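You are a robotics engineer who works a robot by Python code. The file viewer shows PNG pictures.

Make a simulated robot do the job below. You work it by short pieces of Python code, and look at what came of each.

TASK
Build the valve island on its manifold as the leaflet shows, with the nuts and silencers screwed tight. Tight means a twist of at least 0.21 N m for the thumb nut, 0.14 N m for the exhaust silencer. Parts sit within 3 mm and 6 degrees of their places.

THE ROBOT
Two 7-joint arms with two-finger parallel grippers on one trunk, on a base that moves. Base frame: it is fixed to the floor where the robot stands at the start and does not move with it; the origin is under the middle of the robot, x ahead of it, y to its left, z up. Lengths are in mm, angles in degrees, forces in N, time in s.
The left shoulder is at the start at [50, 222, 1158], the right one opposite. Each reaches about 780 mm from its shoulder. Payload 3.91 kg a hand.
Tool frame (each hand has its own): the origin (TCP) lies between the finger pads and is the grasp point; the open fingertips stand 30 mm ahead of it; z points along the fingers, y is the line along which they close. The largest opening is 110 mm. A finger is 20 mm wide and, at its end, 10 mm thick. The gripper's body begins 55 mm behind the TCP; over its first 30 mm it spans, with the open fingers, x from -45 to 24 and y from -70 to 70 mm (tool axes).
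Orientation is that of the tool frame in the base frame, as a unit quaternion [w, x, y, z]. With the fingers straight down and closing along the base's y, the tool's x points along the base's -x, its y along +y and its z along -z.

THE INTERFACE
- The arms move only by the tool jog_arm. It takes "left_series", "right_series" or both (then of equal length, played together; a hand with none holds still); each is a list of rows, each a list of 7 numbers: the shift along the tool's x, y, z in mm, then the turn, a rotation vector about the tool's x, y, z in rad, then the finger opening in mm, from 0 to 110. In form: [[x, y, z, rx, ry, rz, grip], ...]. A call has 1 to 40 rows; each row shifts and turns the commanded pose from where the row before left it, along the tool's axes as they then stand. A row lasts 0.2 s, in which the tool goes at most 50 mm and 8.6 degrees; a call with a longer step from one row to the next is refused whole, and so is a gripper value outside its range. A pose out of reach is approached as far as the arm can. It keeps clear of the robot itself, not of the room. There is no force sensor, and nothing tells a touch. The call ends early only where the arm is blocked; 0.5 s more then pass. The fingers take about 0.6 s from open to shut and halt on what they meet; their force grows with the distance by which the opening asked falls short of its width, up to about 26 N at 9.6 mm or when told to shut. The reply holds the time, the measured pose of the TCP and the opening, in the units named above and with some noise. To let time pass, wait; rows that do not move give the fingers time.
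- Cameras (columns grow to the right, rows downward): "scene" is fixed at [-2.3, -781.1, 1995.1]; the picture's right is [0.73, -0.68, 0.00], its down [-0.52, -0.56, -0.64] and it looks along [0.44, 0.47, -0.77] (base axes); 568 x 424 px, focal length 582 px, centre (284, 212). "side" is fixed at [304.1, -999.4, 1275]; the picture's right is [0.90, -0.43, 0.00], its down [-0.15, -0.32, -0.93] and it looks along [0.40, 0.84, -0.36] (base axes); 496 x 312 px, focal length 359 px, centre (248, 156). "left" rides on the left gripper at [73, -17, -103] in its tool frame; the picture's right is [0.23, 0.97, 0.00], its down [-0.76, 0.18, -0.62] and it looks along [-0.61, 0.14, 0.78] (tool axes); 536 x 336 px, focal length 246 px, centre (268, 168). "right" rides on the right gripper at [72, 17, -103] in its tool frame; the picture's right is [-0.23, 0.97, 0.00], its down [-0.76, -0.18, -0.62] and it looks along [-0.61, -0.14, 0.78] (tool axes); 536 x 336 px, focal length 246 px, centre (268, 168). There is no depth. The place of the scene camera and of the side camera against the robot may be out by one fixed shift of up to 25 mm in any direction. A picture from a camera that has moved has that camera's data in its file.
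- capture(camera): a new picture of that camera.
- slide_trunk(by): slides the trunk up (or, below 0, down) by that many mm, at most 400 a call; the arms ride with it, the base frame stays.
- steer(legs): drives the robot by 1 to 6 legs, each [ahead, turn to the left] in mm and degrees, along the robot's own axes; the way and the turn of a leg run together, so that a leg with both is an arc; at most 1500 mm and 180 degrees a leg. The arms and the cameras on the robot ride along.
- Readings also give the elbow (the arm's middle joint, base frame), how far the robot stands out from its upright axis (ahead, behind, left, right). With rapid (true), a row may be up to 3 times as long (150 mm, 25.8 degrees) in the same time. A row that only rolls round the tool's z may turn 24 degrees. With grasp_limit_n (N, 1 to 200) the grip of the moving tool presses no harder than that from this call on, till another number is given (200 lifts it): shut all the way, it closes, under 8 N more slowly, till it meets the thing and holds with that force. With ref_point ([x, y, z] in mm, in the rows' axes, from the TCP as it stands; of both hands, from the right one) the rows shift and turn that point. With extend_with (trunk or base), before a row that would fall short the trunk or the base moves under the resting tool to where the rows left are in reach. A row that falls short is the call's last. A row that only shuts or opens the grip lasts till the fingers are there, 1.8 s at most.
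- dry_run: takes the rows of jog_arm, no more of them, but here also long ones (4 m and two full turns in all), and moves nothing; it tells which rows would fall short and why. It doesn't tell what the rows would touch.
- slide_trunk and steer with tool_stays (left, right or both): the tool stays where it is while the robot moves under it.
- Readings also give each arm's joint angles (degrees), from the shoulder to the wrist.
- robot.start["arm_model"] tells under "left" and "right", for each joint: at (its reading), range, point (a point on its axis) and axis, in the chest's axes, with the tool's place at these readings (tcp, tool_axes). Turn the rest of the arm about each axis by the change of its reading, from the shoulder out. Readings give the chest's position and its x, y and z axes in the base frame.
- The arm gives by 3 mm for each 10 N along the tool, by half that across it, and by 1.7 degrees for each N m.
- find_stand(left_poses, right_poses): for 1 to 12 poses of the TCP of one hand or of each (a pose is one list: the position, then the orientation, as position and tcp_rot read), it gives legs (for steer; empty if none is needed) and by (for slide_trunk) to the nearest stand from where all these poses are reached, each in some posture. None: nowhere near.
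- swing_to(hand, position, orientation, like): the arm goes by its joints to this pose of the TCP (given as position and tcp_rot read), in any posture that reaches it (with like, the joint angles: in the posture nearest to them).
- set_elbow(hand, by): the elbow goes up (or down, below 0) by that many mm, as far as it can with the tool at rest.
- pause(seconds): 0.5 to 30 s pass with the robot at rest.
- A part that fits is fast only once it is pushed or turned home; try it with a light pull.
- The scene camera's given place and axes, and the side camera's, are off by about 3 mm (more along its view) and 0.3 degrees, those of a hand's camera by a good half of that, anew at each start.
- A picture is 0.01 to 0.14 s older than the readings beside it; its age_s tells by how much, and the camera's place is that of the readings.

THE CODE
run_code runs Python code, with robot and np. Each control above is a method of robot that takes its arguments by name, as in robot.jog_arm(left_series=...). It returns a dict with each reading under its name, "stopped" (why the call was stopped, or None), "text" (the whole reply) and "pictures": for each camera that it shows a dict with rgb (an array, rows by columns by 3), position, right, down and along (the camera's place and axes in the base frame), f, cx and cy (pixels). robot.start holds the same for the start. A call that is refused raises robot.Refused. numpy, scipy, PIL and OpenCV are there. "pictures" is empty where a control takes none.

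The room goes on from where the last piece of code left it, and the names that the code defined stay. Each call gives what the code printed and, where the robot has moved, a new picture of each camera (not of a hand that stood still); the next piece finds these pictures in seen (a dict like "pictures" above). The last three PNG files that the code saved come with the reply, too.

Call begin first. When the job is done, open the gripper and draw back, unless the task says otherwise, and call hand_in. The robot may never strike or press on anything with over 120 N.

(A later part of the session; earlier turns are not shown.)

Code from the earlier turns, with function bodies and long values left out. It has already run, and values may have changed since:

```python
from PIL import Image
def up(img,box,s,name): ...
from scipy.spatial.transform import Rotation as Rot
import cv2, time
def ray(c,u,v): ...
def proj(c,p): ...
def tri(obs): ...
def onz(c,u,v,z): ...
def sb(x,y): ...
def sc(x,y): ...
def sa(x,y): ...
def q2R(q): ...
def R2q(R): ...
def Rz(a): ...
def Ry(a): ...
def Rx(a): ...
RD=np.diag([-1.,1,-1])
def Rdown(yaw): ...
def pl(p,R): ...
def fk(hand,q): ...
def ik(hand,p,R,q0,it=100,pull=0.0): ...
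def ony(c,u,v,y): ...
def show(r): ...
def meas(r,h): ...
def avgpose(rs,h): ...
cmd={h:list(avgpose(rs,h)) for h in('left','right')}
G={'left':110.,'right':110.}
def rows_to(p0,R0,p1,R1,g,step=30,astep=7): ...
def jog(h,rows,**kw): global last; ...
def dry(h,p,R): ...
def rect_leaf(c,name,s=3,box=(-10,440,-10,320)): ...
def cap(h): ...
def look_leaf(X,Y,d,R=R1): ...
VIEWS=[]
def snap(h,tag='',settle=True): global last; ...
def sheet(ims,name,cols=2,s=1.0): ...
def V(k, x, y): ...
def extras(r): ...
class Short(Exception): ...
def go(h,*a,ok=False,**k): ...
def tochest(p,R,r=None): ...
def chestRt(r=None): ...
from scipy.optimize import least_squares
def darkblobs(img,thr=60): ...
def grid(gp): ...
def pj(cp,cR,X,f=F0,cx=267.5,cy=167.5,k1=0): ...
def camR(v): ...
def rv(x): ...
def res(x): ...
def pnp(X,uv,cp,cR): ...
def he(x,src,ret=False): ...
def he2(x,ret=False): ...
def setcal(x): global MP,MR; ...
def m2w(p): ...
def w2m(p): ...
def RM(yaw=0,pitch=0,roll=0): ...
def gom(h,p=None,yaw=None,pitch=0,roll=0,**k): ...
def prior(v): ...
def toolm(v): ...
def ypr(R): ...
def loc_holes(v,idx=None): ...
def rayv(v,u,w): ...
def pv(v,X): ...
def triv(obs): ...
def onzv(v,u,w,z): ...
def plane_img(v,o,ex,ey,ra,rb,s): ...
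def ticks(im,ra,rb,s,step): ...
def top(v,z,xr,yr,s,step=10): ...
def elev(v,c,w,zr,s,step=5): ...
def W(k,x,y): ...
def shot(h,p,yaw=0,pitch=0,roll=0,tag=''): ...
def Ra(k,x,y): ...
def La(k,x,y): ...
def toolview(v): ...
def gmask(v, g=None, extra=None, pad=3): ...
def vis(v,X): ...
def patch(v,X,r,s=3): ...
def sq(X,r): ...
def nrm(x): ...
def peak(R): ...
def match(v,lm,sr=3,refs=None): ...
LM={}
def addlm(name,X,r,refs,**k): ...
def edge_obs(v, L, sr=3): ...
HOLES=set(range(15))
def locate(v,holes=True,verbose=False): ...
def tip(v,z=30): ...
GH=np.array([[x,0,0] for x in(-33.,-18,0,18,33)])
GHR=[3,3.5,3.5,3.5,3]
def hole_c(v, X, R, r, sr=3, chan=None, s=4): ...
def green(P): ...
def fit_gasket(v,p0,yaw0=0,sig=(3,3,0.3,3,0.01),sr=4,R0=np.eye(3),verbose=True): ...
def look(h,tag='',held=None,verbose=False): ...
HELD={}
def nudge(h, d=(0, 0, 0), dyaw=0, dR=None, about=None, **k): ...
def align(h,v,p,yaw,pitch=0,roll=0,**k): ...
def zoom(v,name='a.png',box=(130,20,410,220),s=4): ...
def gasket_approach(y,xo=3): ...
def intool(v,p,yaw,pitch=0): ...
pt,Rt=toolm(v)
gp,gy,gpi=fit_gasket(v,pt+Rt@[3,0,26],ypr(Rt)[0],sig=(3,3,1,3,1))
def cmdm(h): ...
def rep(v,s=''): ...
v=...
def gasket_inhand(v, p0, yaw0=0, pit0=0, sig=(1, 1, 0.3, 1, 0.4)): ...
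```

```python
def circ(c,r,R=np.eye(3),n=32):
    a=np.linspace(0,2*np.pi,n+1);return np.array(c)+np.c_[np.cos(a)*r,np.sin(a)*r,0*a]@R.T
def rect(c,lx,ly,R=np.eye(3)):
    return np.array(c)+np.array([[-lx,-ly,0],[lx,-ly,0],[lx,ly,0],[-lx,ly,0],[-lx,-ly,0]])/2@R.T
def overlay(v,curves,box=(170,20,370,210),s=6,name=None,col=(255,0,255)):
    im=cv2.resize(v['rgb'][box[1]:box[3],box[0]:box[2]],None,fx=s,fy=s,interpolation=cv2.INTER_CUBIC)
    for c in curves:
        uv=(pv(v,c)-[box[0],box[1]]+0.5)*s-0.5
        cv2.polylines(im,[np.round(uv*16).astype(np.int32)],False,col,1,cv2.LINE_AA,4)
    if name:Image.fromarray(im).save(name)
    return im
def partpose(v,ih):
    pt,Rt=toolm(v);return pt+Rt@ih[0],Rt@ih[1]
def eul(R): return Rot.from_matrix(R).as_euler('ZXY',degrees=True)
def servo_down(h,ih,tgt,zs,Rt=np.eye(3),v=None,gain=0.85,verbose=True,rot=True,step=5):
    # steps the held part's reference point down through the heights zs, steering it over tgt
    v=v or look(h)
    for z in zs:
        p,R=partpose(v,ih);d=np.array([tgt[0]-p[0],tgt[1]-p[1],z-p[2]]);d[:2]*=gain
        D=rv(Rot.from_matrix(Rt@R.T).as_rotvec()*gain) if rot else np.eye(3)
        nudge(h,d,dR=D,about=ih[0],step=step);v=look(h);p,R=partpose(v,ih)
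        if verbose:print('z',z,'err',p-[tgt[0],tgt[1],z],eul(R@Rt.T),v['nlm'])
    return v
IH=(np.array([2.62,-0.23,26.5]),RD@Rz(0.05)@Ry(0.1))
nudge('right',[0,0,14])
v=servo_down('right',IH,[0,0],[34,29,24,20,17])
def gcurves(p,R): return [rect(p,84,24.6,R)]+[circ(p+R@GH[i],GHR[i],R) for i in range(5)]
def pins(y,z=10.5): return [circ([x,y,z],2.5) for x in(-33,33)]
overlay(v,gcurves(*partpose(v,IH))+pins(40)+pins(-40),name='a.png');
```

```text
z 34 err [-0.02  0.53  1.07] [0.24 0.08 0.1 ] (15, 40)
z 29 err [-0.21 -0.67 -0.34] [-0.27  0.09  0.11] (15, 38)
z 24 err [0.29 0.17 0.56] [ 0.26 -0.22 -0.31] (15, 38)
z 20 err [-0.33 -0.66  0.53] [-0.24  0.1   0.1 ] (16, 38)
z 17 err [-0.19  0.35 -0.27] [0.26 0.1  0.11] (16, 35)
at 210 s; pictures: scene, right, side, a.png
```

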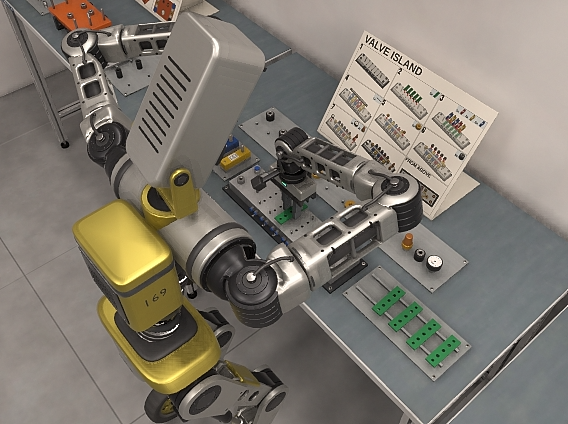

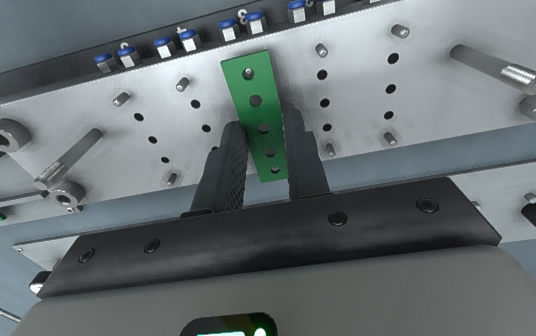

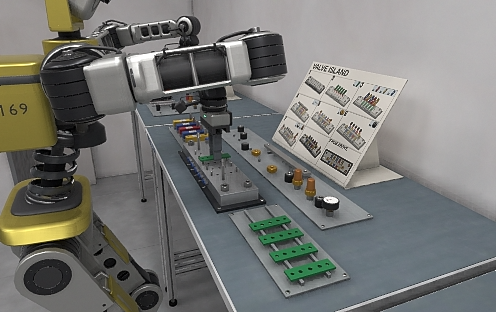

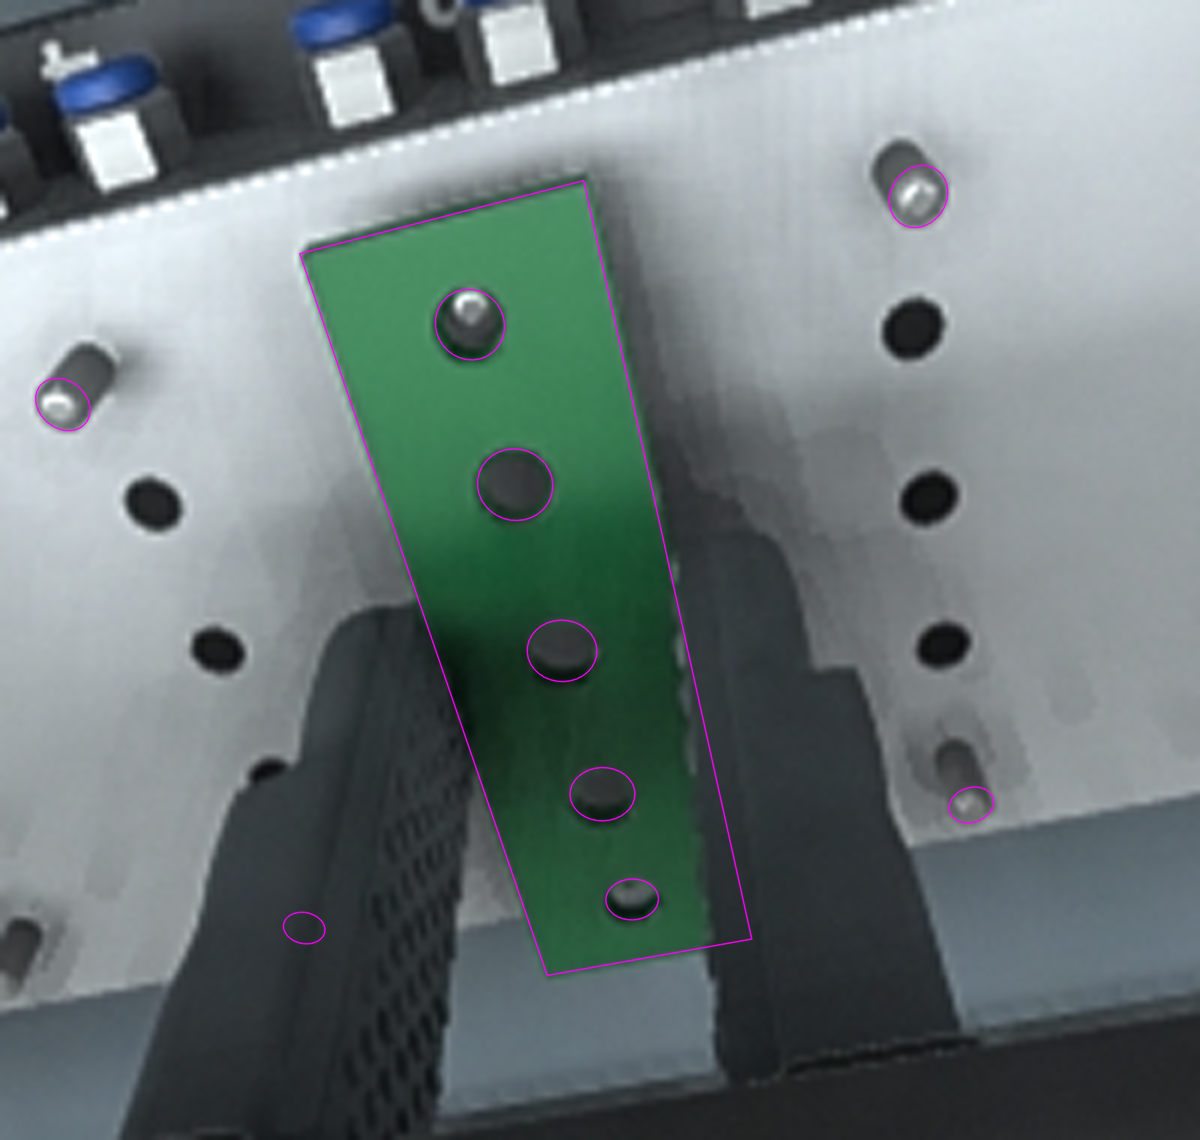

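```python
for dz in(-3,-3,-3,-2.5):
    nudge('right',[0,-0.05,dz]);v=look('right');p,R=partpose(v,IH);print(p,eul(R),'cmd z',cmdm('right')[0][2]-26.5,v['g'])
    q,_=gasket_inhand(v,IH[0])
    if np.linalg.norm(q-IH[0])>0.8:break
overlay(v,gcurves(*partpose(v,IH)),name='a.png');
```

```text
[ 0.27  0.58 14.37] [ 0.2  -0.03  0.07] cmd z 13.587674235409168 24.0
in hand [0, 1, 2, 3, 4] [ 2.62 -0.21 26.44] yaw 0.04 pitch 0.08 res 0.42
[ 0.09  0.25 10.07] [0.2  0.03 0.13] cmd z 10.587674235409168 24.0
in hand [0, 1, 2, 3, 4] [ 2.54 -0.25 26.3 ] yaw -0.05 pitch -0.37 res 0.59
[-0.22  0.41  8.16] [ 0.14 -0.01  0.  ] cmd z 7.5876742354091675 24.0
in hand [0, 1, 2, 3, 4] [ 2.21 -0.33 26.44] yaw -0.02 pitch -0.33 res 0.76
[-0.14  0.45  5.27] [ 0.1  -0.19  0.05] cmd z 5.0876742354091675 24.0
in hand [0, 1, 2, 3] [ 2.1  -0.39 26.75] yaw 0.24 pitch 0.99 res 0.94
at 214 s; pictures: scene, right, side, a.png
```

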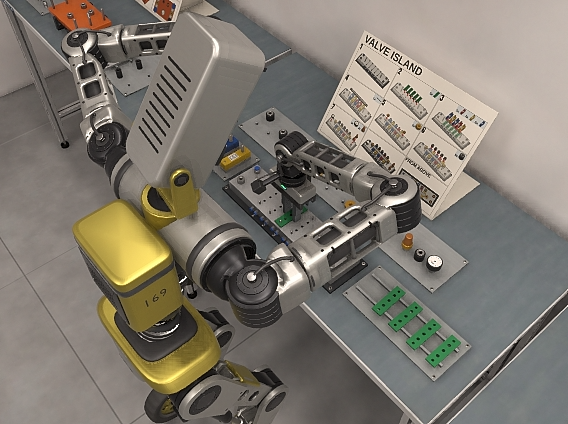

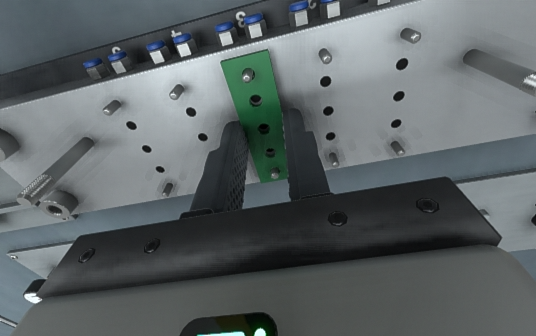

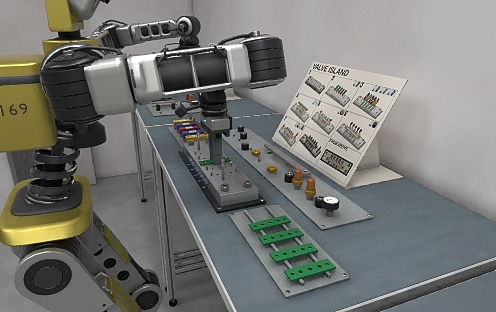

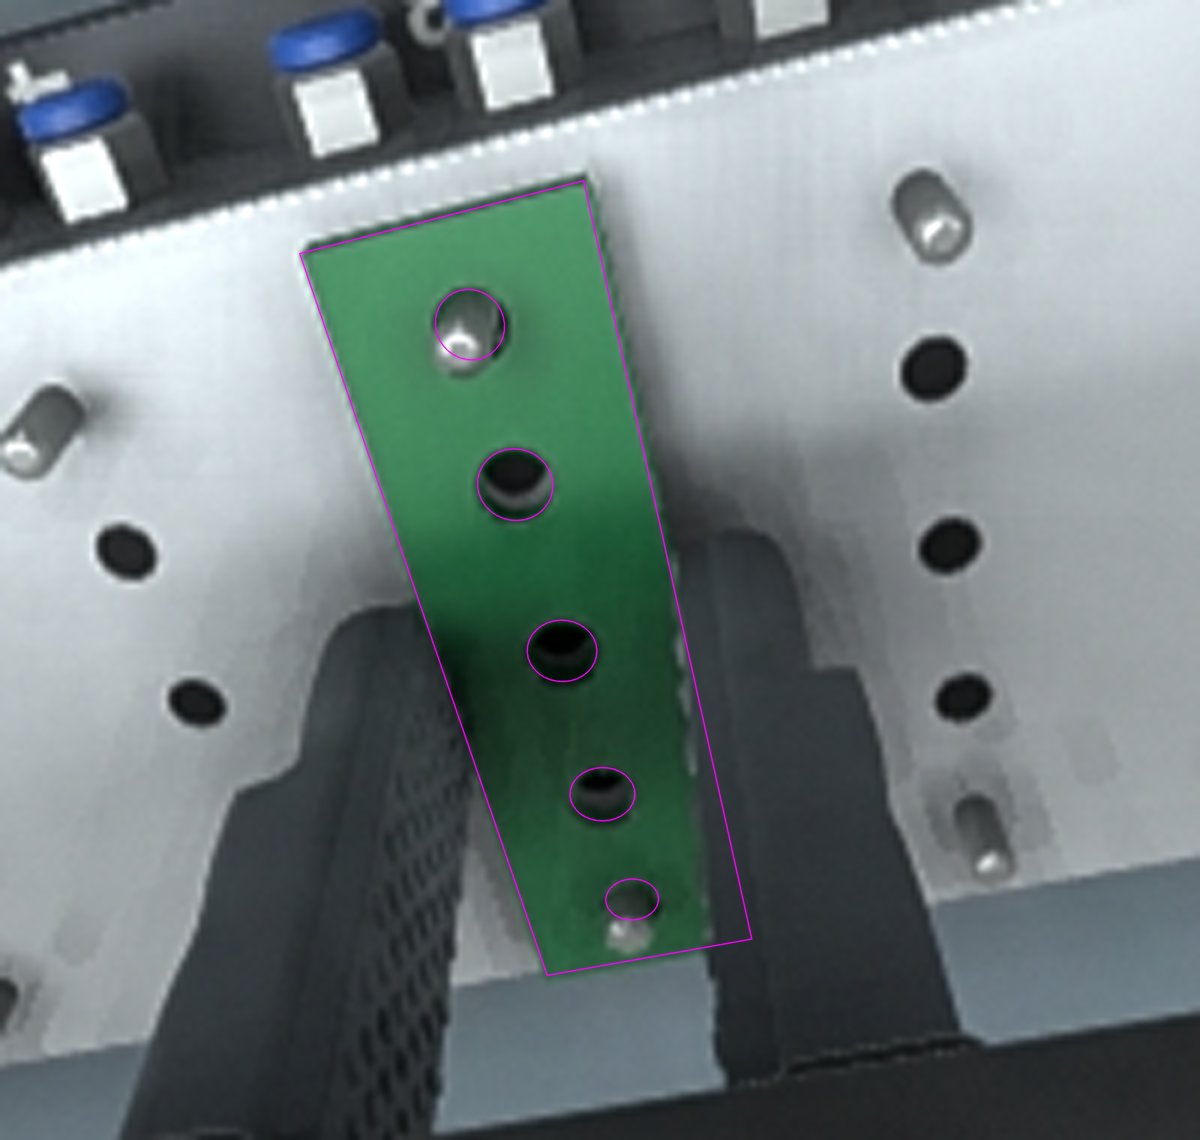

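```python
nudge('right',[0,0,-1.3]);v=look('right');p,R=partpose(v,IH);print(p,eul(R),'cmd z',cmdm('right')[0][2]-26.5,v['g'])
go('right',g=31,quiet=True);HELD['right']=None;HOLES-={6,7,8}
nudge('right',[0,0,25],step=8);v=look('right');print(v['g'])
def seated(v,y,z=3.5):
    # by the three port holes and the outline
    return overlay(v,gcurves(np.array([0,y,z]),np.eye(3)),box=(120,0,420,200),s=5)
fit_gasket(v,[0,0,4],sig=(1,1,1,1,0.01))
nudge('right',[0,0,50]);gom('right',[3,-90,110],0,quiet=True);v2=look('right')
sheet([top(v,4,(-50,50),(-30,30),8),ticks(plane_img(v2,[0,-12.3,0],[1,0,0],[0,0,1],(-50,50),(20,-10),10),(-50,50),(20,-10),10,5)],'a.png')
```

```text
[-0.15  0.42  4.41] [ 0.13 -0.15  0.09] cmd z 3.787674235409213 24.0
31.3
gasket [0, 1, 2, 3, 4] [-0.16  0.45  4.19] yaw 0.15 pitch -0.0 res 0.95
at 220 s; pictures: scene, right, side
```

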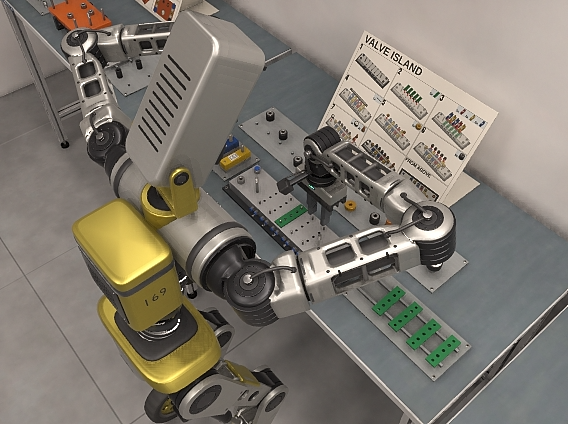

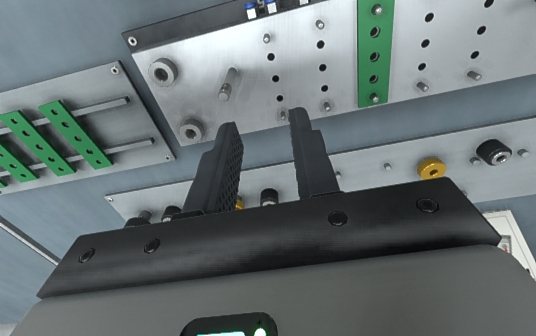

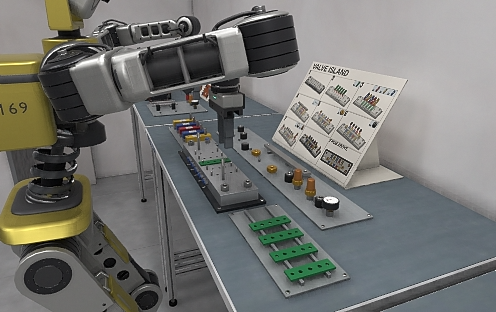

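```python
sheet([top(v,4,(-50,50),(-30,30),6),ticks(plane_img(v2,[0,-12.3,0],[1,0,0],[0,0,1],(-50,50),(20,-10),10),(-50,50),(20,-10),10,5)],'g1.png')
def servo_down(h,ih,tgt,zs,Rt=np.eye(3),v=None,gain=0.7,verbose=True,step=5,rtol=0.35):
    v=v or look(h)
    for k,z in enumerate(zs):
        p,R=partpose(v,ih);d=np.array([tgt[0]-p[0],tgt[1]-p[1],z-p[2]])
        d[:2]=np.where(np.abs(d[:2])>1,d[:2]-np.sign(d[:2])*(1-gain),d[:2]*gain*(np.abs(d[:2])>0.15))
        w=np.degrees(Rot.from_matrix(Rt@R.T).as_rotvec());w=np.where(np.abs(w)>rtol,w-np.sign(w)*0.2,0)
        nudge(h,d,dR=rv(np.radians(w)),about=ih[0],step=step);v=look(h);p,R=partpose(v,ih)
        if verbose:print('z',z,'err',p-[tgt[0],tgt[1],z],eul(R@Rt.T),v['nlm'])
    return v
def gasket_pick(y,xo=3):
    h='right'
    gom(h,[23,y,100],0,g=40,quiet=True)
    gom(h,[23,y,32],0,quiet=True)
    v=look(h);gp,gy,_=fit_gasket(v,[20,y,-18.2],sig=(3,3,1,3,0.01),sr=5,verbose=False)
    for zz in(38,31,26.3):
        pt,Rt=toolm(v);d=gp+Rz(gy)@[xo,0,zz]-pt;w=gy-ypr(Rt)[0]
        nudge(h,d*[0.8,0.8,1],dyaw=w if abs(w)>0.5 else 0,step=6)
        v=look(h);gp,gy,_=fit_gasket(v,gp,gy,sig=(3,3,1,3,0.01),verbose=False)
    q=intool(v,gp,gy)[0];print('before grip',q,ypr(toolm(v)[1])-[gy,0,0])
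    assert abs(q[1])<1.5 and abs(q[2]-26.3)<1.1
    go(h,g=0,grasp_limit_n=20,quiet=True);v=look(h)
    gp,gy,_=fit_gasket(v,gp,gy,sig=(3,3,1,3,0.01),verbose=False);ih=intool(v,gp,gy);print('gripped',v['g'],ih[0],eul(RD.T@ih[1]))
    assert 22<v['g']<26
    HELD[h]=[((-40,46),(-13,13),(25,31))]
    nudge(h,[0,0,15],step=8);v=look(h);q,R=gasket_inhand(v,ih[0])
    assert np.linalg.norm(q-ih[0])<0.8
    gom(h,[23,y,105],0,quiet=True)
    return ((ih[0]+q)/2,Rot.from_matrix([ih[1],R]).mean().as_matrix())
def gasket_place(ih,st):
    h='right';y=80-40*(st-1);global HOLES
    gom(h,[ih[0][0],y,105],0,quiet=True)
    gom(h,[ih[0][0],y,70],0,quiet=True)
    HOLES-={3*st-3,3*st-2,3*st-1}
    for tr in range(4):
        v=servo_down(h,ih,[0,y],[36,30,25,21,17] if tr==0 else [25,21,17])
        p,R=partpose(v,ih);e=np.hypot(p[0],p[1]-y)+abs(np.radians(eul(R)[0]))*33
        if e<0.65:break
        nudge(h,[0,0,13])
    else: raise Exception('not aligned')
    for z in(13.5,10.5,7.5,4.2):
        nudge(h,[-0.3*p[0],-0.3*(p[1]-y),z-p[2]],step=2);v=look(h);p,R=partpose(v,ih);print('down',p-[0,y,z],eul(R),v['g'])
        q,Rq=gasket_inhand(v,ih[0])
        if np.linalg.norm(q-ih[0])>1.0 or p[2]-z>1.3:overlay(v,gcurves(p,R),name='stuck.png');raise Exception('slip')
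    return v
def gasket_release():
    h='right';go(h,g=30,quiet=True);HELD[h]=None
    nudge(h,[0,0,25],step=8);v=look(h);nudge(h,[0,0,52]);return v
ih=gasket_pick(-306);v=gasket_place(ih,2);overlay(v,gcurves(*partpose(v,ih)),name='g2.png',s=4);
```

```text
before grip [ 2.53  0.03 26.87] [ 0.05  0.06 -0.1 ]
gripped 23.6 [ 3.36 -0.13 26.52] [-0.11 -0.05  0.09]
in hand [0, 1, 2, 3, 4] [ 3.44 -0.09 26.78] yaw -0.15 pitch 0.48 res 0.24
z 36 err [-0.09  0.7   0.58] [-0.2   0.04 -0.09] (16, 36)
z 30 err [ 0.1   0.62 -0.15] [-0.2   0.03 -0.12] (16, 36)
z 25 err [-0.01  0.65 -0.18] [-0.18  0.05 -0.12] (16, 35)
z 21 err [-0.93 -0.55 -0.32] [-0.21  0.04 -0.12] (17, 36)
z 17 err [0.16 0.69 0.21] [-0.18  0.05 -0.11] (14, 36)
z 25 err [-0.03  0.78  0.53] [-0.19  0.05 -0.1 ] (16, 35)
z 21 err [ 0.16 -0.7  -0.46] [-0.21  0.05 -0.13] (16, 35)
z 17 err [ 0.19 -0.66  0.51] [-0.2   0.06 -0.09] (14, 35)
z 25 err [0.11 0.57 0.6 ] [-0.18  0.06 -0.12] (16, 35)
z 21 err [-0.54 -0.24 -0.46] [-0.2   0.04 -0.1 ] (16, 36)
z 17 err [0.1  0.57 0.51] [-0.19  0.05 -0.12] (15, 36)
z 25 err [-0.26 -0.3  -0.66] [-0.2   0.05 -0.09] (16, 35)
z 21 err [0.32 0.49 0.31] [-0.19  0.06 -0.1 ] (16, 35)
z 17 err [ 0.74  0.13 -0.83] [-0.18  0.08 -0.13] (15, 35)
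Traceback (most recent call last):
  File "code39", line 50, in <module>
    ih=gasket_pick(-306);v=gasket_place(ih,2);overlay(v,gcurves(*partpose(v,ih)),name='g2.png',s=4);
                           ~~~~~~~~~~~~^^^^^^
  File "code39", line 41, in gasket_place
    else: raise Exception('not aligned')
          ^^^^^^^^^^^^^^^^^^^^^^^^^^^^^^
Exception: not aligned
at 254 s; pictures: scene, right, side
```

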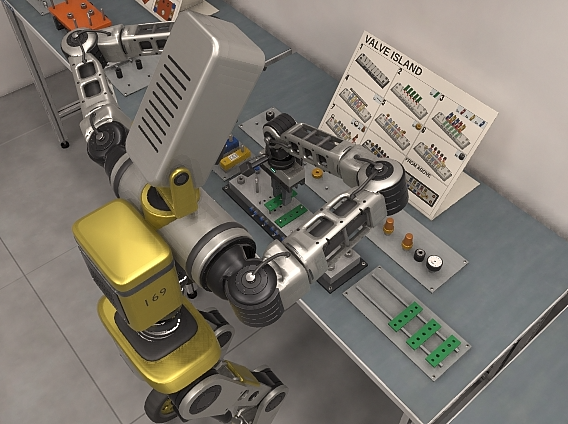

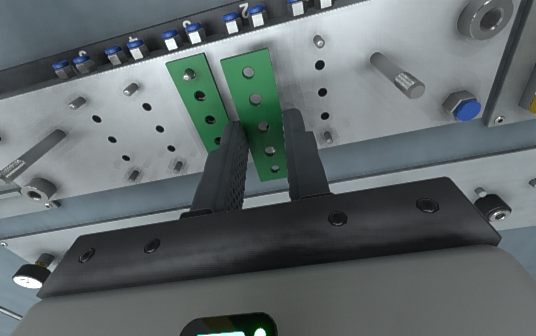

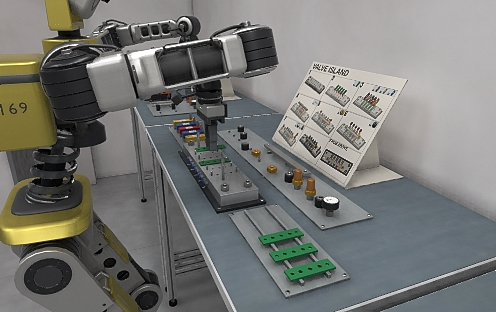

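```python
import os
print([(f,os.path.getmtime(f)) for f in os.listdir('.') if f.endswith('png')],os.getcwd())
def path(h,pts,step=5,g=None,**kw):
    # pts: list of (world position, world rotation), sent as one series
    p0,R0=cmd[h];rows=[]
    if g is not None:G[h]=g
    for p,R in pts:
        rows+=rows_to(p0,R0,p,R,G[h],step,7);p0,R0=p,R
    r=jog(h,rows,**kw);cmd[h]=[p0,R0]
    if r['stopped'] or extras(r):
        print(extras(r));cmd[h]=list(meas(r,h));raise Short('fell short')
    return r
def reapproach(h,ih,tgt,z,Rt=np.eye(3),v=None,tol=0.3,n=6,lift=12,rtol=0.35,lever=33,first=True):
    # measure, then rise and come down the same way again, shifted by the error
    v=v or look(h)
    for k in range(n):
        p,R=partpose(v,ih);d=np.array([tgt[0],tgt[1],z])-p
        w=np.degrees(Rot.from_matrix(Rt@R.T).as_rotvec())
        print(' appr',k,'err',-d,eul(R@Rt.T),v['nlm'])
        if (k>0 or not first) and np.hypot(d[0],d[1])<tol and abs(d[2])<1 and np.abs(w).max()<rtol+0.05:return v
        w=np.where(np.abs(w)>rtol,w,0);D=MR@rv(np.radians(w))@MR.T
        P,Rc=cmd[h];a=Rc@ih[0];P=P+MR@d+a-D@a;Rc=D@Rc
        path(h,[(P+[0,0,lift],Rc),(P+[0,0,lift],Rc),(P+[0,0,lift/2],Rc),(P,Rc)],step=6)
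        v=look(h)
    p,R=partpose(v,ih);print(' final err',p-[tgt[0],tgt[1],z],eul(R@Rt.T))
    return v
v=reapproach('right',ih,[0,40],17)
```

```text
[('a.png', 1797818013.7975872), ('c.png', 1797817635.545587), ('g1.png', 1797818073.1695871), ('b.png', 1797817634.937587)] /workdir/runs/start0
 appr 0 err [ 0.51 -0.28 12.56] [-0.22  0.04 -0.14] (16, 36)
 appr 1 err [0.56 0.6  0.36] [-0.17  0.06 -0.1 ] (15, 35)
 appr 2 err [-0.94 -0.35 -0.14] [-0.18  0.07 -0.14] (16, 33)
 appr 3 err [ 0.35 -0.9   0.82] [-0.19  0.05 -0.12] (15, 35)
 appr 4 err [ 0.25  0.44 -0.3 ] [-0.18  0.07 -0.11] (15, 36)
 appr 5 err [-0.37 -0.39 -0.44] [-0.18  0.07 -0.12] (16, 36)
 final err [0.29 0.5  0.02] [-0.19  0.05 -0.12]
at 266 s; pictures: scene, right, side
```

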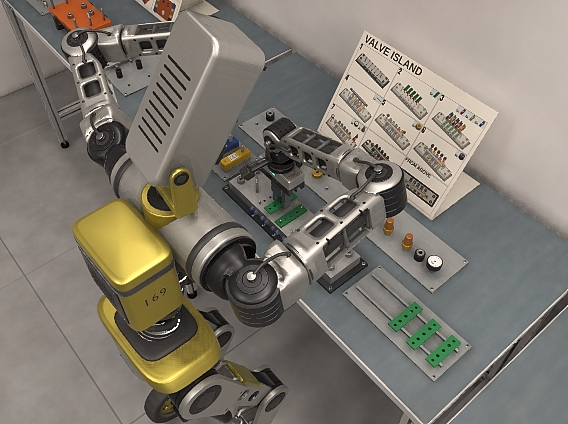

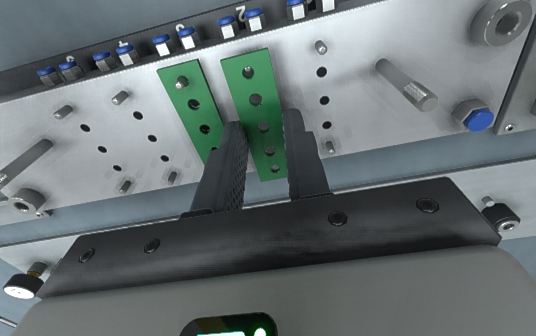

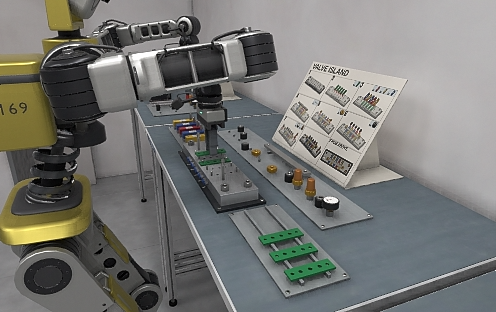

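```python
h='right';P_,Rc=cmd[h];P_=P_.copy()
def pr(s=''):
    v=look(h);p,R=partpose(v,ih);print(s,p-w2m(cmd[h][0]+cmd[h][1]@ih[0]),p,eul(R),np.array(v['q']),v['chest']);return v
for k in range(4):
    path(h,[(P_+[0,0,12],Rc),(P_+[0,0,12],Rc),(P_+[0,0,6],Rc),(P_,Rc)],step=6);v=pr('same')
for k in range(4):
    path(h,[(P_+[4,4,12],Rc),(P_+[4,4,12],Rc),(P_,Rc)],step=3);v=pr('diag')
for k in range(3):
    path(h,[(P_+[0,0,12],Rc),(P_+[0,0,12],Rc),(P_,Rc)],step=1.5);v=pr('slow')
```

```text
same [1.31 1.87 0.26] [ 0.55 40.75 17.58] [-0.18  0.06 -0.12] [  97.6    3.1 -102.7   98.7  -84.7   76.7  -84.7] [262.2, -149.0, 1158.4]
same [2.09 1.05 0.35] [ 1.33 39.93 17.67] [-0.2   0.05 -0.11] [  98.7    3.1 -103.3   98.7  -83.5   76.1  -85. ] [263.7, -151.8, 1155.7]
same [2.4  0.97 0.17] [ 1.64 39.84 17.48] [-0.21  0.05 -0.14] [  98.6    3.2 -103.2   98.7  -83.6   76.1  -85.1] [263.7, -151.9, 1155.7]
same [ 1.09  1.71 -0.02] [ 0.33 40.58 17.3 ] [-0.19  0.05 -0.13] [  98.5    3.  -103.1   98.8  -83.7   76.2  -84.8] [263.7, -151.9, 1155.7]
diag [ 0.97  1.29 -0.07] [ 0.21 40.16 17.25] [-0.2   0.06 -0.11] [  98.4    3.1 -103.    98.9  -83.9   76.3  -84.8] [263.7, -151.9, 1155.7]
diag [ 1.5   1.71 -0.39] [ 0.74 40.59 16.92] [-0.2   0.05 -0.12] [  98.3    3.1 -103.    98.7  -84.    76.4  -84.9] [263.7, -151.8, 1155.7]
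diag [0.6  0.8  0.46] [-0.16 39.67 17.77] [-0.21  0.07 -0.12] [  98.3    3.3 -102.8   99.1  -84.    76.5  -84.7] [263.7, -151.8, 1155.7]
diag [ 1.59  1.13 -0.89] [ 0.83 40.01 16.43] [-0.22  0.05 -0.13] [  98.     3.2 -102.9   98.8  -84.2   76.6  -84.9] [263.7, -151.9, 1155.7]
slow [ 1.08  1.44 -0.01] [ 0.32 40.32 17.31] [-0.19  0.05 -0.11] [  98.3    3.  -103.4   98.8  -84.    76.   -84.8] [262.1, -149.4, 1158.4]
slow [1.64 1.23 0.73] [ 0.88 40.1  18.05] [-0.18  0.06 -0.11] [  98.3    3.1 -103.2   98.7  -84.    76.1  -84.9] [262.1, -149.3, 1158.4]
slow [ 1.5   0.91 -0.68] [ 0.74 39.79 16.63] [-0.19  0.05 -0.11] [  98.1    3.2 -103.3   98.8  -84.2   76.1  -84.8] [262.1, -149.4, 1158.4]
at 298 s; pictures: scene, side
```

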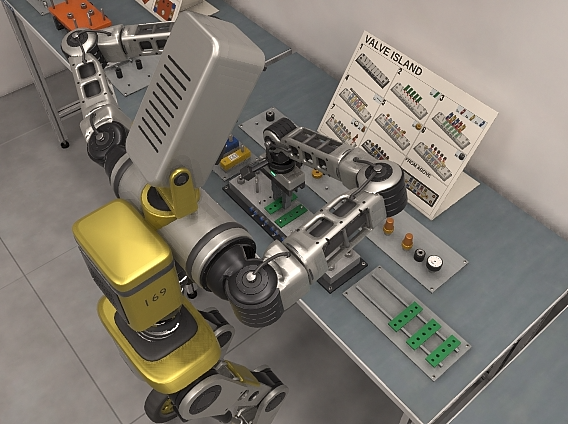

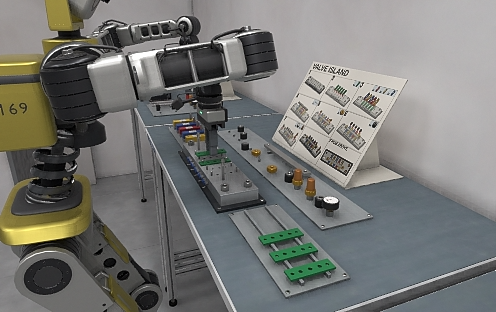

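View /workdir/runs/start0/g1.png

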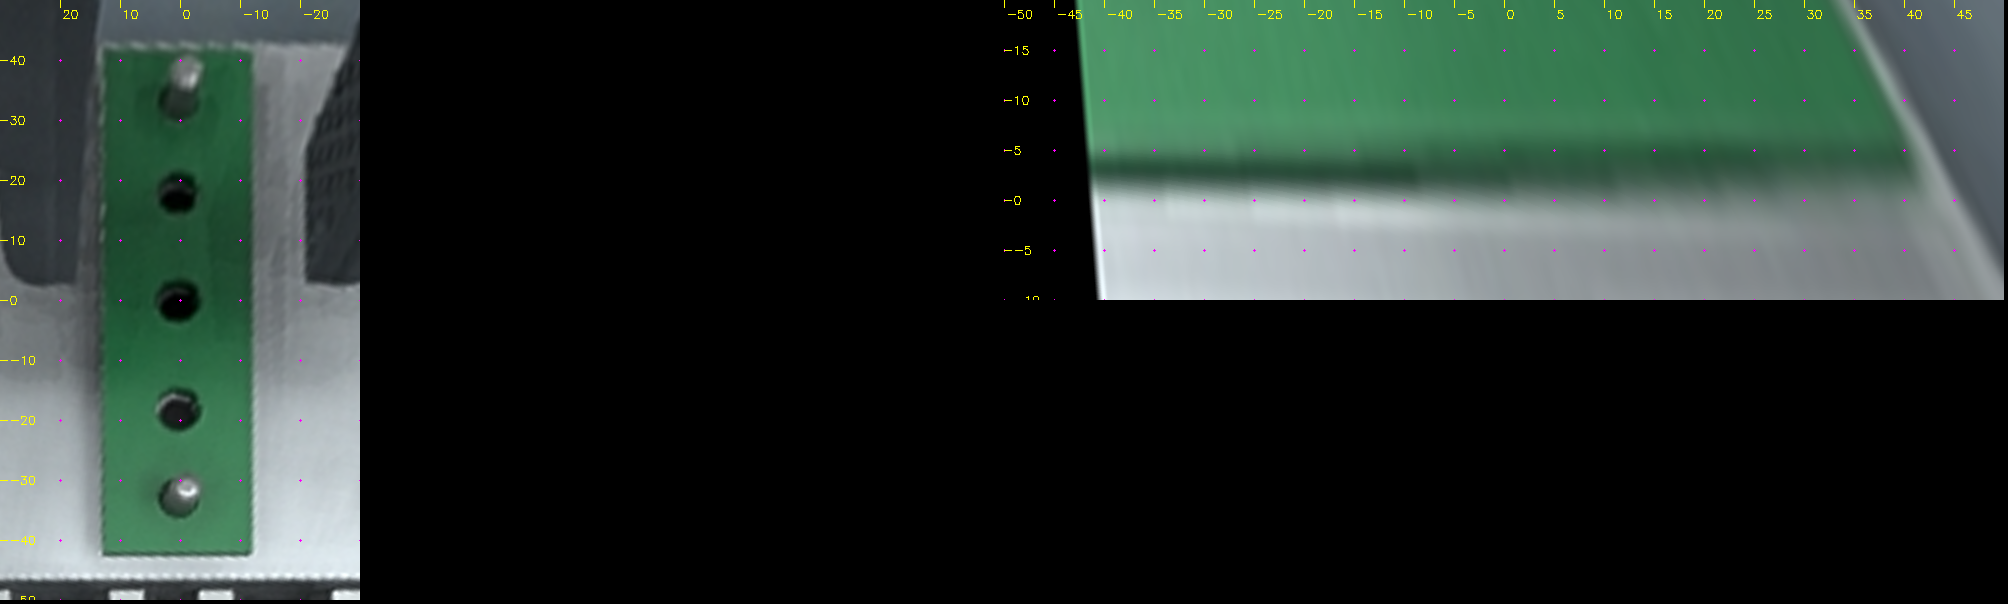

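```python
def pr(s=''):
    v=look(h);p,R=partpose(v,ih);print(s,p-w2m(cmd[h][0]+cmd[h][1]@ih[0]),p,eul(R),v['chest'],np.array(v['p'])-v['cp']);return v
for dz,n in((-2,8),(-4,5),(-1,6)):
    nudge(h,[0,0,-dz*n]);pr('up')
    for k in range(n):nudge(h,[0,0,dz]);pr(str(dz))
```

```text
up [ 1.57  1.02 -0.43] [ 0.81 39.89 32.88] [-0.21  0.05 -0.12] [262.2, -149.4, 1158.4] [ 0.81 -0.22  0.38]
-2 [ 1.78  1.52 -0.14] [ 1.02 40.4  31.17] [-0.19  0.06 -0.12] [262.1, -149.4, 1158.4] [ 1.31  0.78 -1.62]
-2 [1.9  1.49 0.34] [ 1.14 40.36 29.66] [-0.2   0.06 -0.1 ] [262.1, -149.4, 1158.4] [2.31 1.38 0.48]
-2 [ 1.37  1.22 -0.45] [ 0.61 40.09 26.87] [-0.2   0.05 -0.12] [262.1, -149.3, 1158.4] [ 0.81  1.08 -0.82]
-2 [1.35 1.25 0.06] [ 0.59 40.13 25.38] [-0.19  0.05 -0.11] [262.1, -149.4, 1158.4] [0.81 1.88 0.48]
-2 [1.27 1.28 0.01] [ 0.51 40.15 23.32] [-0.19  0.07 -0.12] [262.1, -149.4, 1158.4] [0.91 0.58 0.48]
-2 [ 1.82  2.12 -0.07] [ 1.06 40.99 21.24] [-0.18  0.07 -0.14] [262.1, -149.3, 1158.4] [ 2.11  1.88 -0.72]
-2 [ 1.25  1.28 -0.11] [ 0.49 40.15 19.21] [-0.2   0.07 -0.12] [262.1, -149.3, 1158.4] [1.31 0.58 0.68]
-2 [1.24 1.32 0.34] [ 0.48 40.2  17.65] [-0.19  0.06 -0.09] [262.1, -149.4, 1158.4] [1.41 0.88 1.38]
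up [ 1.75  0.87 -0.27] [ 0.99 39.74 37.04] [-0.2   0.04 -0.08] [262.1, -149.4, 1158.4] [3.01 0.68 0.28]
-4 [ 1.64  0.9  -0.54] [ 0.88 39.78 32.78] [-0.19  0.05 -0.15] [262.1, -149.4, 1158.4] [ 2.41 -0.32 -0.12]
-4 [ 1.61  0.94 -0.63] [ 0.85 39.81 28.69] [-0.2   0.04 -0.14] [262.1, -149.4, 1158.4] [ 1.01  0.98 -0.92]
-4 [ 1.56  0.95 -0.64] [ 0.8  39.82 24.68] [-0.18  0.08 -0.1 ] [262.1, -149.4, 1158.4] [ 1.51  0.18 -0.62]
-4 [ 1.62  0.92 -0.78] [ 0.85 39.8  20.54] [-0.19  0.06 -0.13] [262.1, -149.4, 1158.4] [ 0.81  0.78 -0.52]
-4 [ 1.62  0.96 -0.81] [ 0.86 39.83 16.51] [-0.19  0.06 -0.11] [262.1, -149.4, 1158.4] [ 1.71  1.18 -0.32]
up [ 1.15  1.32 -0.49] [ 0.39 40.2  22.82] [-0.2   0.05 -0.13] [262.1, -149.4, 1158.4] [ 0.61  0.78 -1.22]
-1 [ 1.16  1.3  -0.59] [ 0.4  40.18 21.73] [-0.2   0.04 -0.13] [262.1, -149.4, 1158.4] [ 1.61  0.88 -1.02]
-1 [ 1.1   1.33 -0.62] [ 0.33 40.21 20.7 ] [-0.19  0.07 -0.11] [262.1, -149.4, 1158.4] [1.41 0.38 0.18]
-1 [ 1.1   1.36 -0.66] [ 0.34 40.23 19.66] [-0.21  0.06 -0.12] [262.1, -149.4, 1158.4] [ 0.81  1.58 -0.52]
-1 [ 1.03  1.39 -0.73] [ 0.27 40.27 18.59] [-0.19  0.07 -0.12] [262.1, -149.4, 1158.4] [ 1.01  1.48 -0.32]
-1 [1.05 1.38 0.3 ] [ 0.29 40.26 18.61] [-0.19  0.07 -0.13] [262.1, -149.4, 1158.4] [1.11 1.48 0.68]
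-1 [ 1.13  1.35 -0.27] [ 0.37 40.23 17.05] [-0.2   0.06 -0.1 ] [262.1, -149.4, 1158.4] [ 2.01  0.28 -0.92]
at 321 s; pictures: scene, side
```

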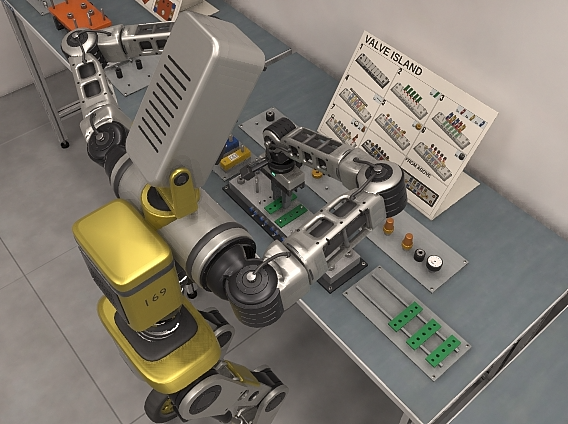

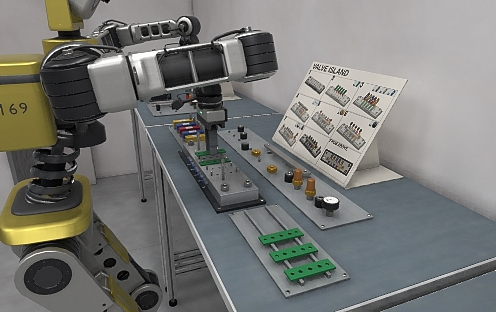

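```python
def settle_on(h,ih,tgt,z,Rt=np.eye(3),v=None,tol=0.4,n=10,rtol=0.45,verbose=True):
    # small corrections at a safe height until the measured error is small
    v=v or look(h);hist=[]
    for k in range(n):
        p,R=partpose(v,ih);d=np.array([tgt[0],tgt[1],z])-p
        w=np.degrees(Rot.from_matrix(Rt@R.T).as_rotvec())
        if verbose:print(' appr',k,'err',-d,eul(R@Rt.T),v['nlm'])
        if np.hypot(d[0],d[1])<tol+0.015*k and abs(d[2])<1.0 and np.abs(w).max()<rtol:return v
        g=1 if np.linalg.norm(d)>1.5 else 0.55
        w=np.where(np.abs(w)>rtol,w*0.7,0)
        dz=d[2] if abs(d[2])>0.9 else (1.0 if d[2]>0 else -1.0)
        nudge(h,[d[0]*g,d[1]*g,dz],dR=rv(np.radians(w)),about=ih[0],step=5);v=look(h)
    raise Exception('not aligned')
def gasket_down(ih,st,v):
    h='right';y=80-40*(st-1);p,R=partpose(v,ih)
    for z in(14,12,9,6,4.1):
        dz=z-p[2];dz=np.round(dz) if z>5 else dz
        nudge(h,[0,0,dz],step=2);v=look(h);p,R=partpose(v,ih);print('down',z,p-[0,y,z],eul(R),v['g'])
        q,Rq=gasket_inhand(v,ih[0])
        if (z>8 and np.linalg.norm(q-ih[0])>1.0) or p[2]-z>1.6:overlay(v,gcurves(p,R),name='stuck.png');raise Exception('slip')
    return v
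def gasket_place(ih,st):
    h='right';y=80-40*(st-1);global HOLES
    gom(h,[ih[0][0],y,105],0,quiet=True)
    gom(h,[ih[0][0],y,48],0,quiet=True,step=20)
    HOLES-={3*st-3,3*st-2,3*st-1}
    v=settle_on(h,ih,[0,y],17.5)
    return gasket_down(ih,st,v)
v=gasket_down(ih,2,look('right'));overlay(v,gcurves(*partpose(v,ih)),name='g2.png',s=4);
```

```text
down 14 [ 0.56 -0.11  0.88] [-0.21  0.08  0.01] 23.6
in hand [0, 1, 2, 3, 4] [ 3.41 -0.15 26.67] yaw -0.09 pitch 0.23 res 0.39
down 12 [ 0.04 -0.08 -0.36] [-0.15  0.08 -0.01] 23.6
in hand [0, 1, 2, 3, 4] [ 3.24 -0.22 26.73] yaw -0.13 pitch 0.29 res 0.60
down 9 [ 0.09 -0.05 -0.71] [-0.14  0.09 -0.02] 23.6
in hand [0, 1, 2, 3, 4] [ 3.01 -0.18 26.8 ] yaw -0.05 pitch -0.05 res 0.86
down 6 [ 0.05  0.12 -0.18] [-0.11  0.    0.03] 23.6
in hand [0, 1, 2, 3] [ 3.   -0.26 27.05] yaw -0.06 pitch 1.03 res 0.79
down 4.1 [0.12 0.06 0.95] [-0.11  0.01  0.1 ] 23.6
in hand [0, 1, 2, 3] [ 3.04 -0.27 27.07] yaw -0.07 pitch 1.31 res 1.06
at 327 s; pictures: scene, right, side, g2.png
```

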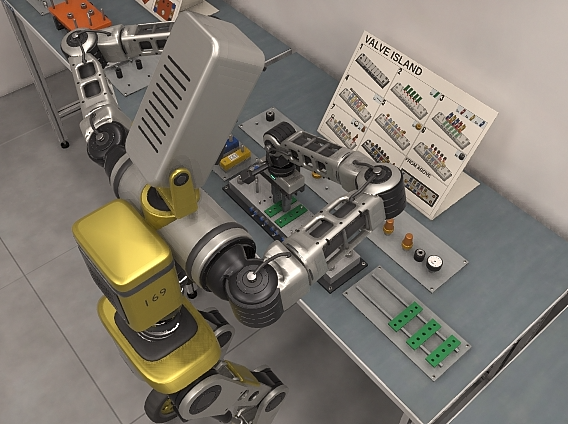

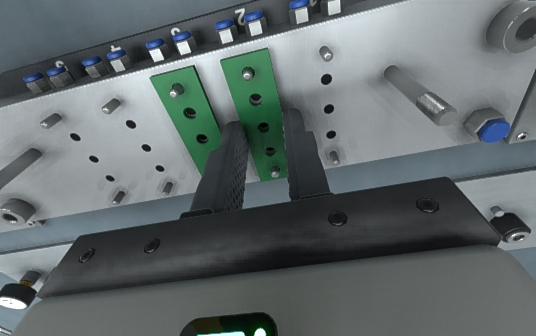

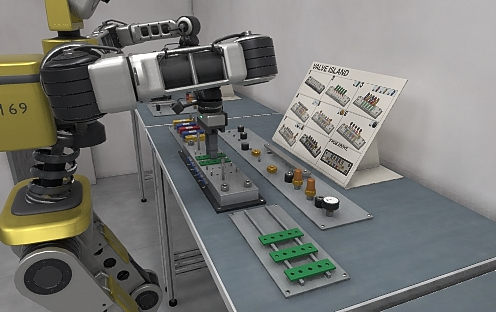

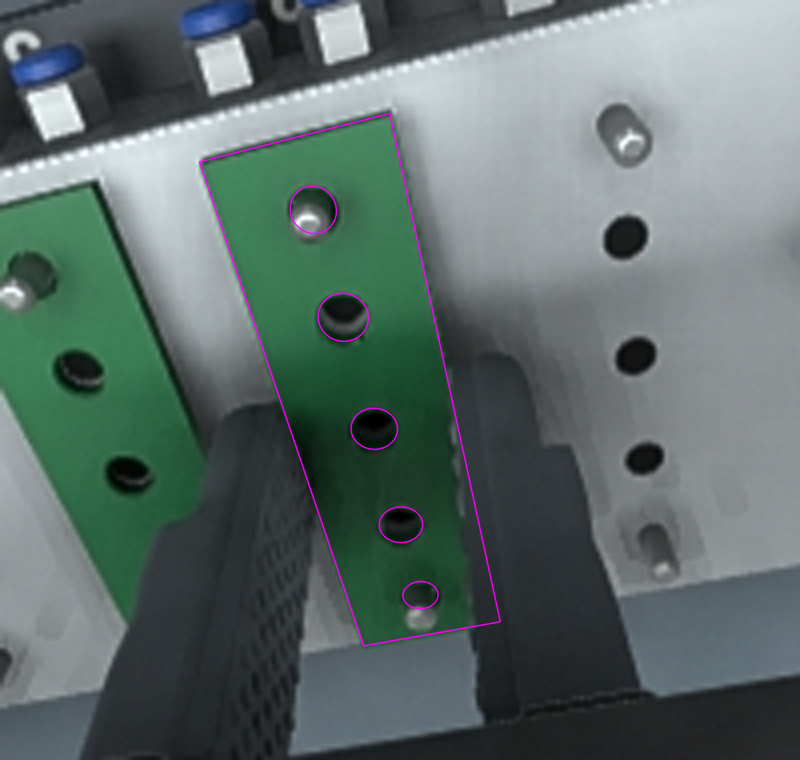

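```python
nudge('right',[0,0,-1]);v=gasket_release();fit_gasket(v,[0,40,4],sig=(1,1,1,1,0.01))
def addrefs(vs):
    for l in LM.values():
        for w in vs:
            if w['loc'] and not any(w is x for x in l['refs']) and vis(w,sq(l['X'],l['r'])):l['refs'].append(w)
addrefs([VIEWS[-1],VIEWS[-3]])
gom('right',[23,-357,110],0,g=40,quiet=True)
ks=[]
gom('left',[0,80,115],0,g=30,quiet=True)
for p in([3,80,85],[3,70,56],[0,40,56],[0,0,56],[0,-40,56],[3,-70,56],[3,-70,90],[0,0,85]):
    gom('left',p,0,quiet=True);v=snap('left','key');n,e=loc_holes(v,HOLES);a=tip(v);locate(v);print(p,n,e,v['nlm'],tip(v)-a);ks.append(v)
addrefs(ks)
gom('left',[0,0,120],0,quiet=True);gom('left',[20,300,130],0,quiet=True)
sheet([v['rgb'][:210] for v in ks],'k1.png',2,1.3)
```

```text
gasket [1, 2, 3, 4] [ 0.38 40.01  3.76] yaw 0.3 pitch 0.0 res 0.11
[3, 80, 85] 8 0.016572836516384595 (14, 26) [-0.02 -0.   -0.01]
[3, 70, 56] 8 0.02909420034167202 (12, 26) [-0.01 -0.01  0.04]
[0, 40, 56] 8 0.03644247642056921 (12, 30) [-0.02 -0.02  0.06]
[0, 0, 56] 9 0.0332937360731051 (12, 38) [-0.03 -0.02  0.  ]
[0, -40, 56] 9 0.023165754453008648 (14, 39) [-0.01 -0.    0.05]
[3, -70, 56] 7 0.035679021156389754 (12, 37) [ 0.02  0.03 -0.09]
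[3, -70, 90] 8 0.02425925850777071 (15, 41) [-0.02  0.   -0.01]
[0, 0, 85] 9 0.01647443408789175 (18, 41) [-0.    0.02  0.02]
at 350 s; pictures: scene, right, left, side, k1.png
```

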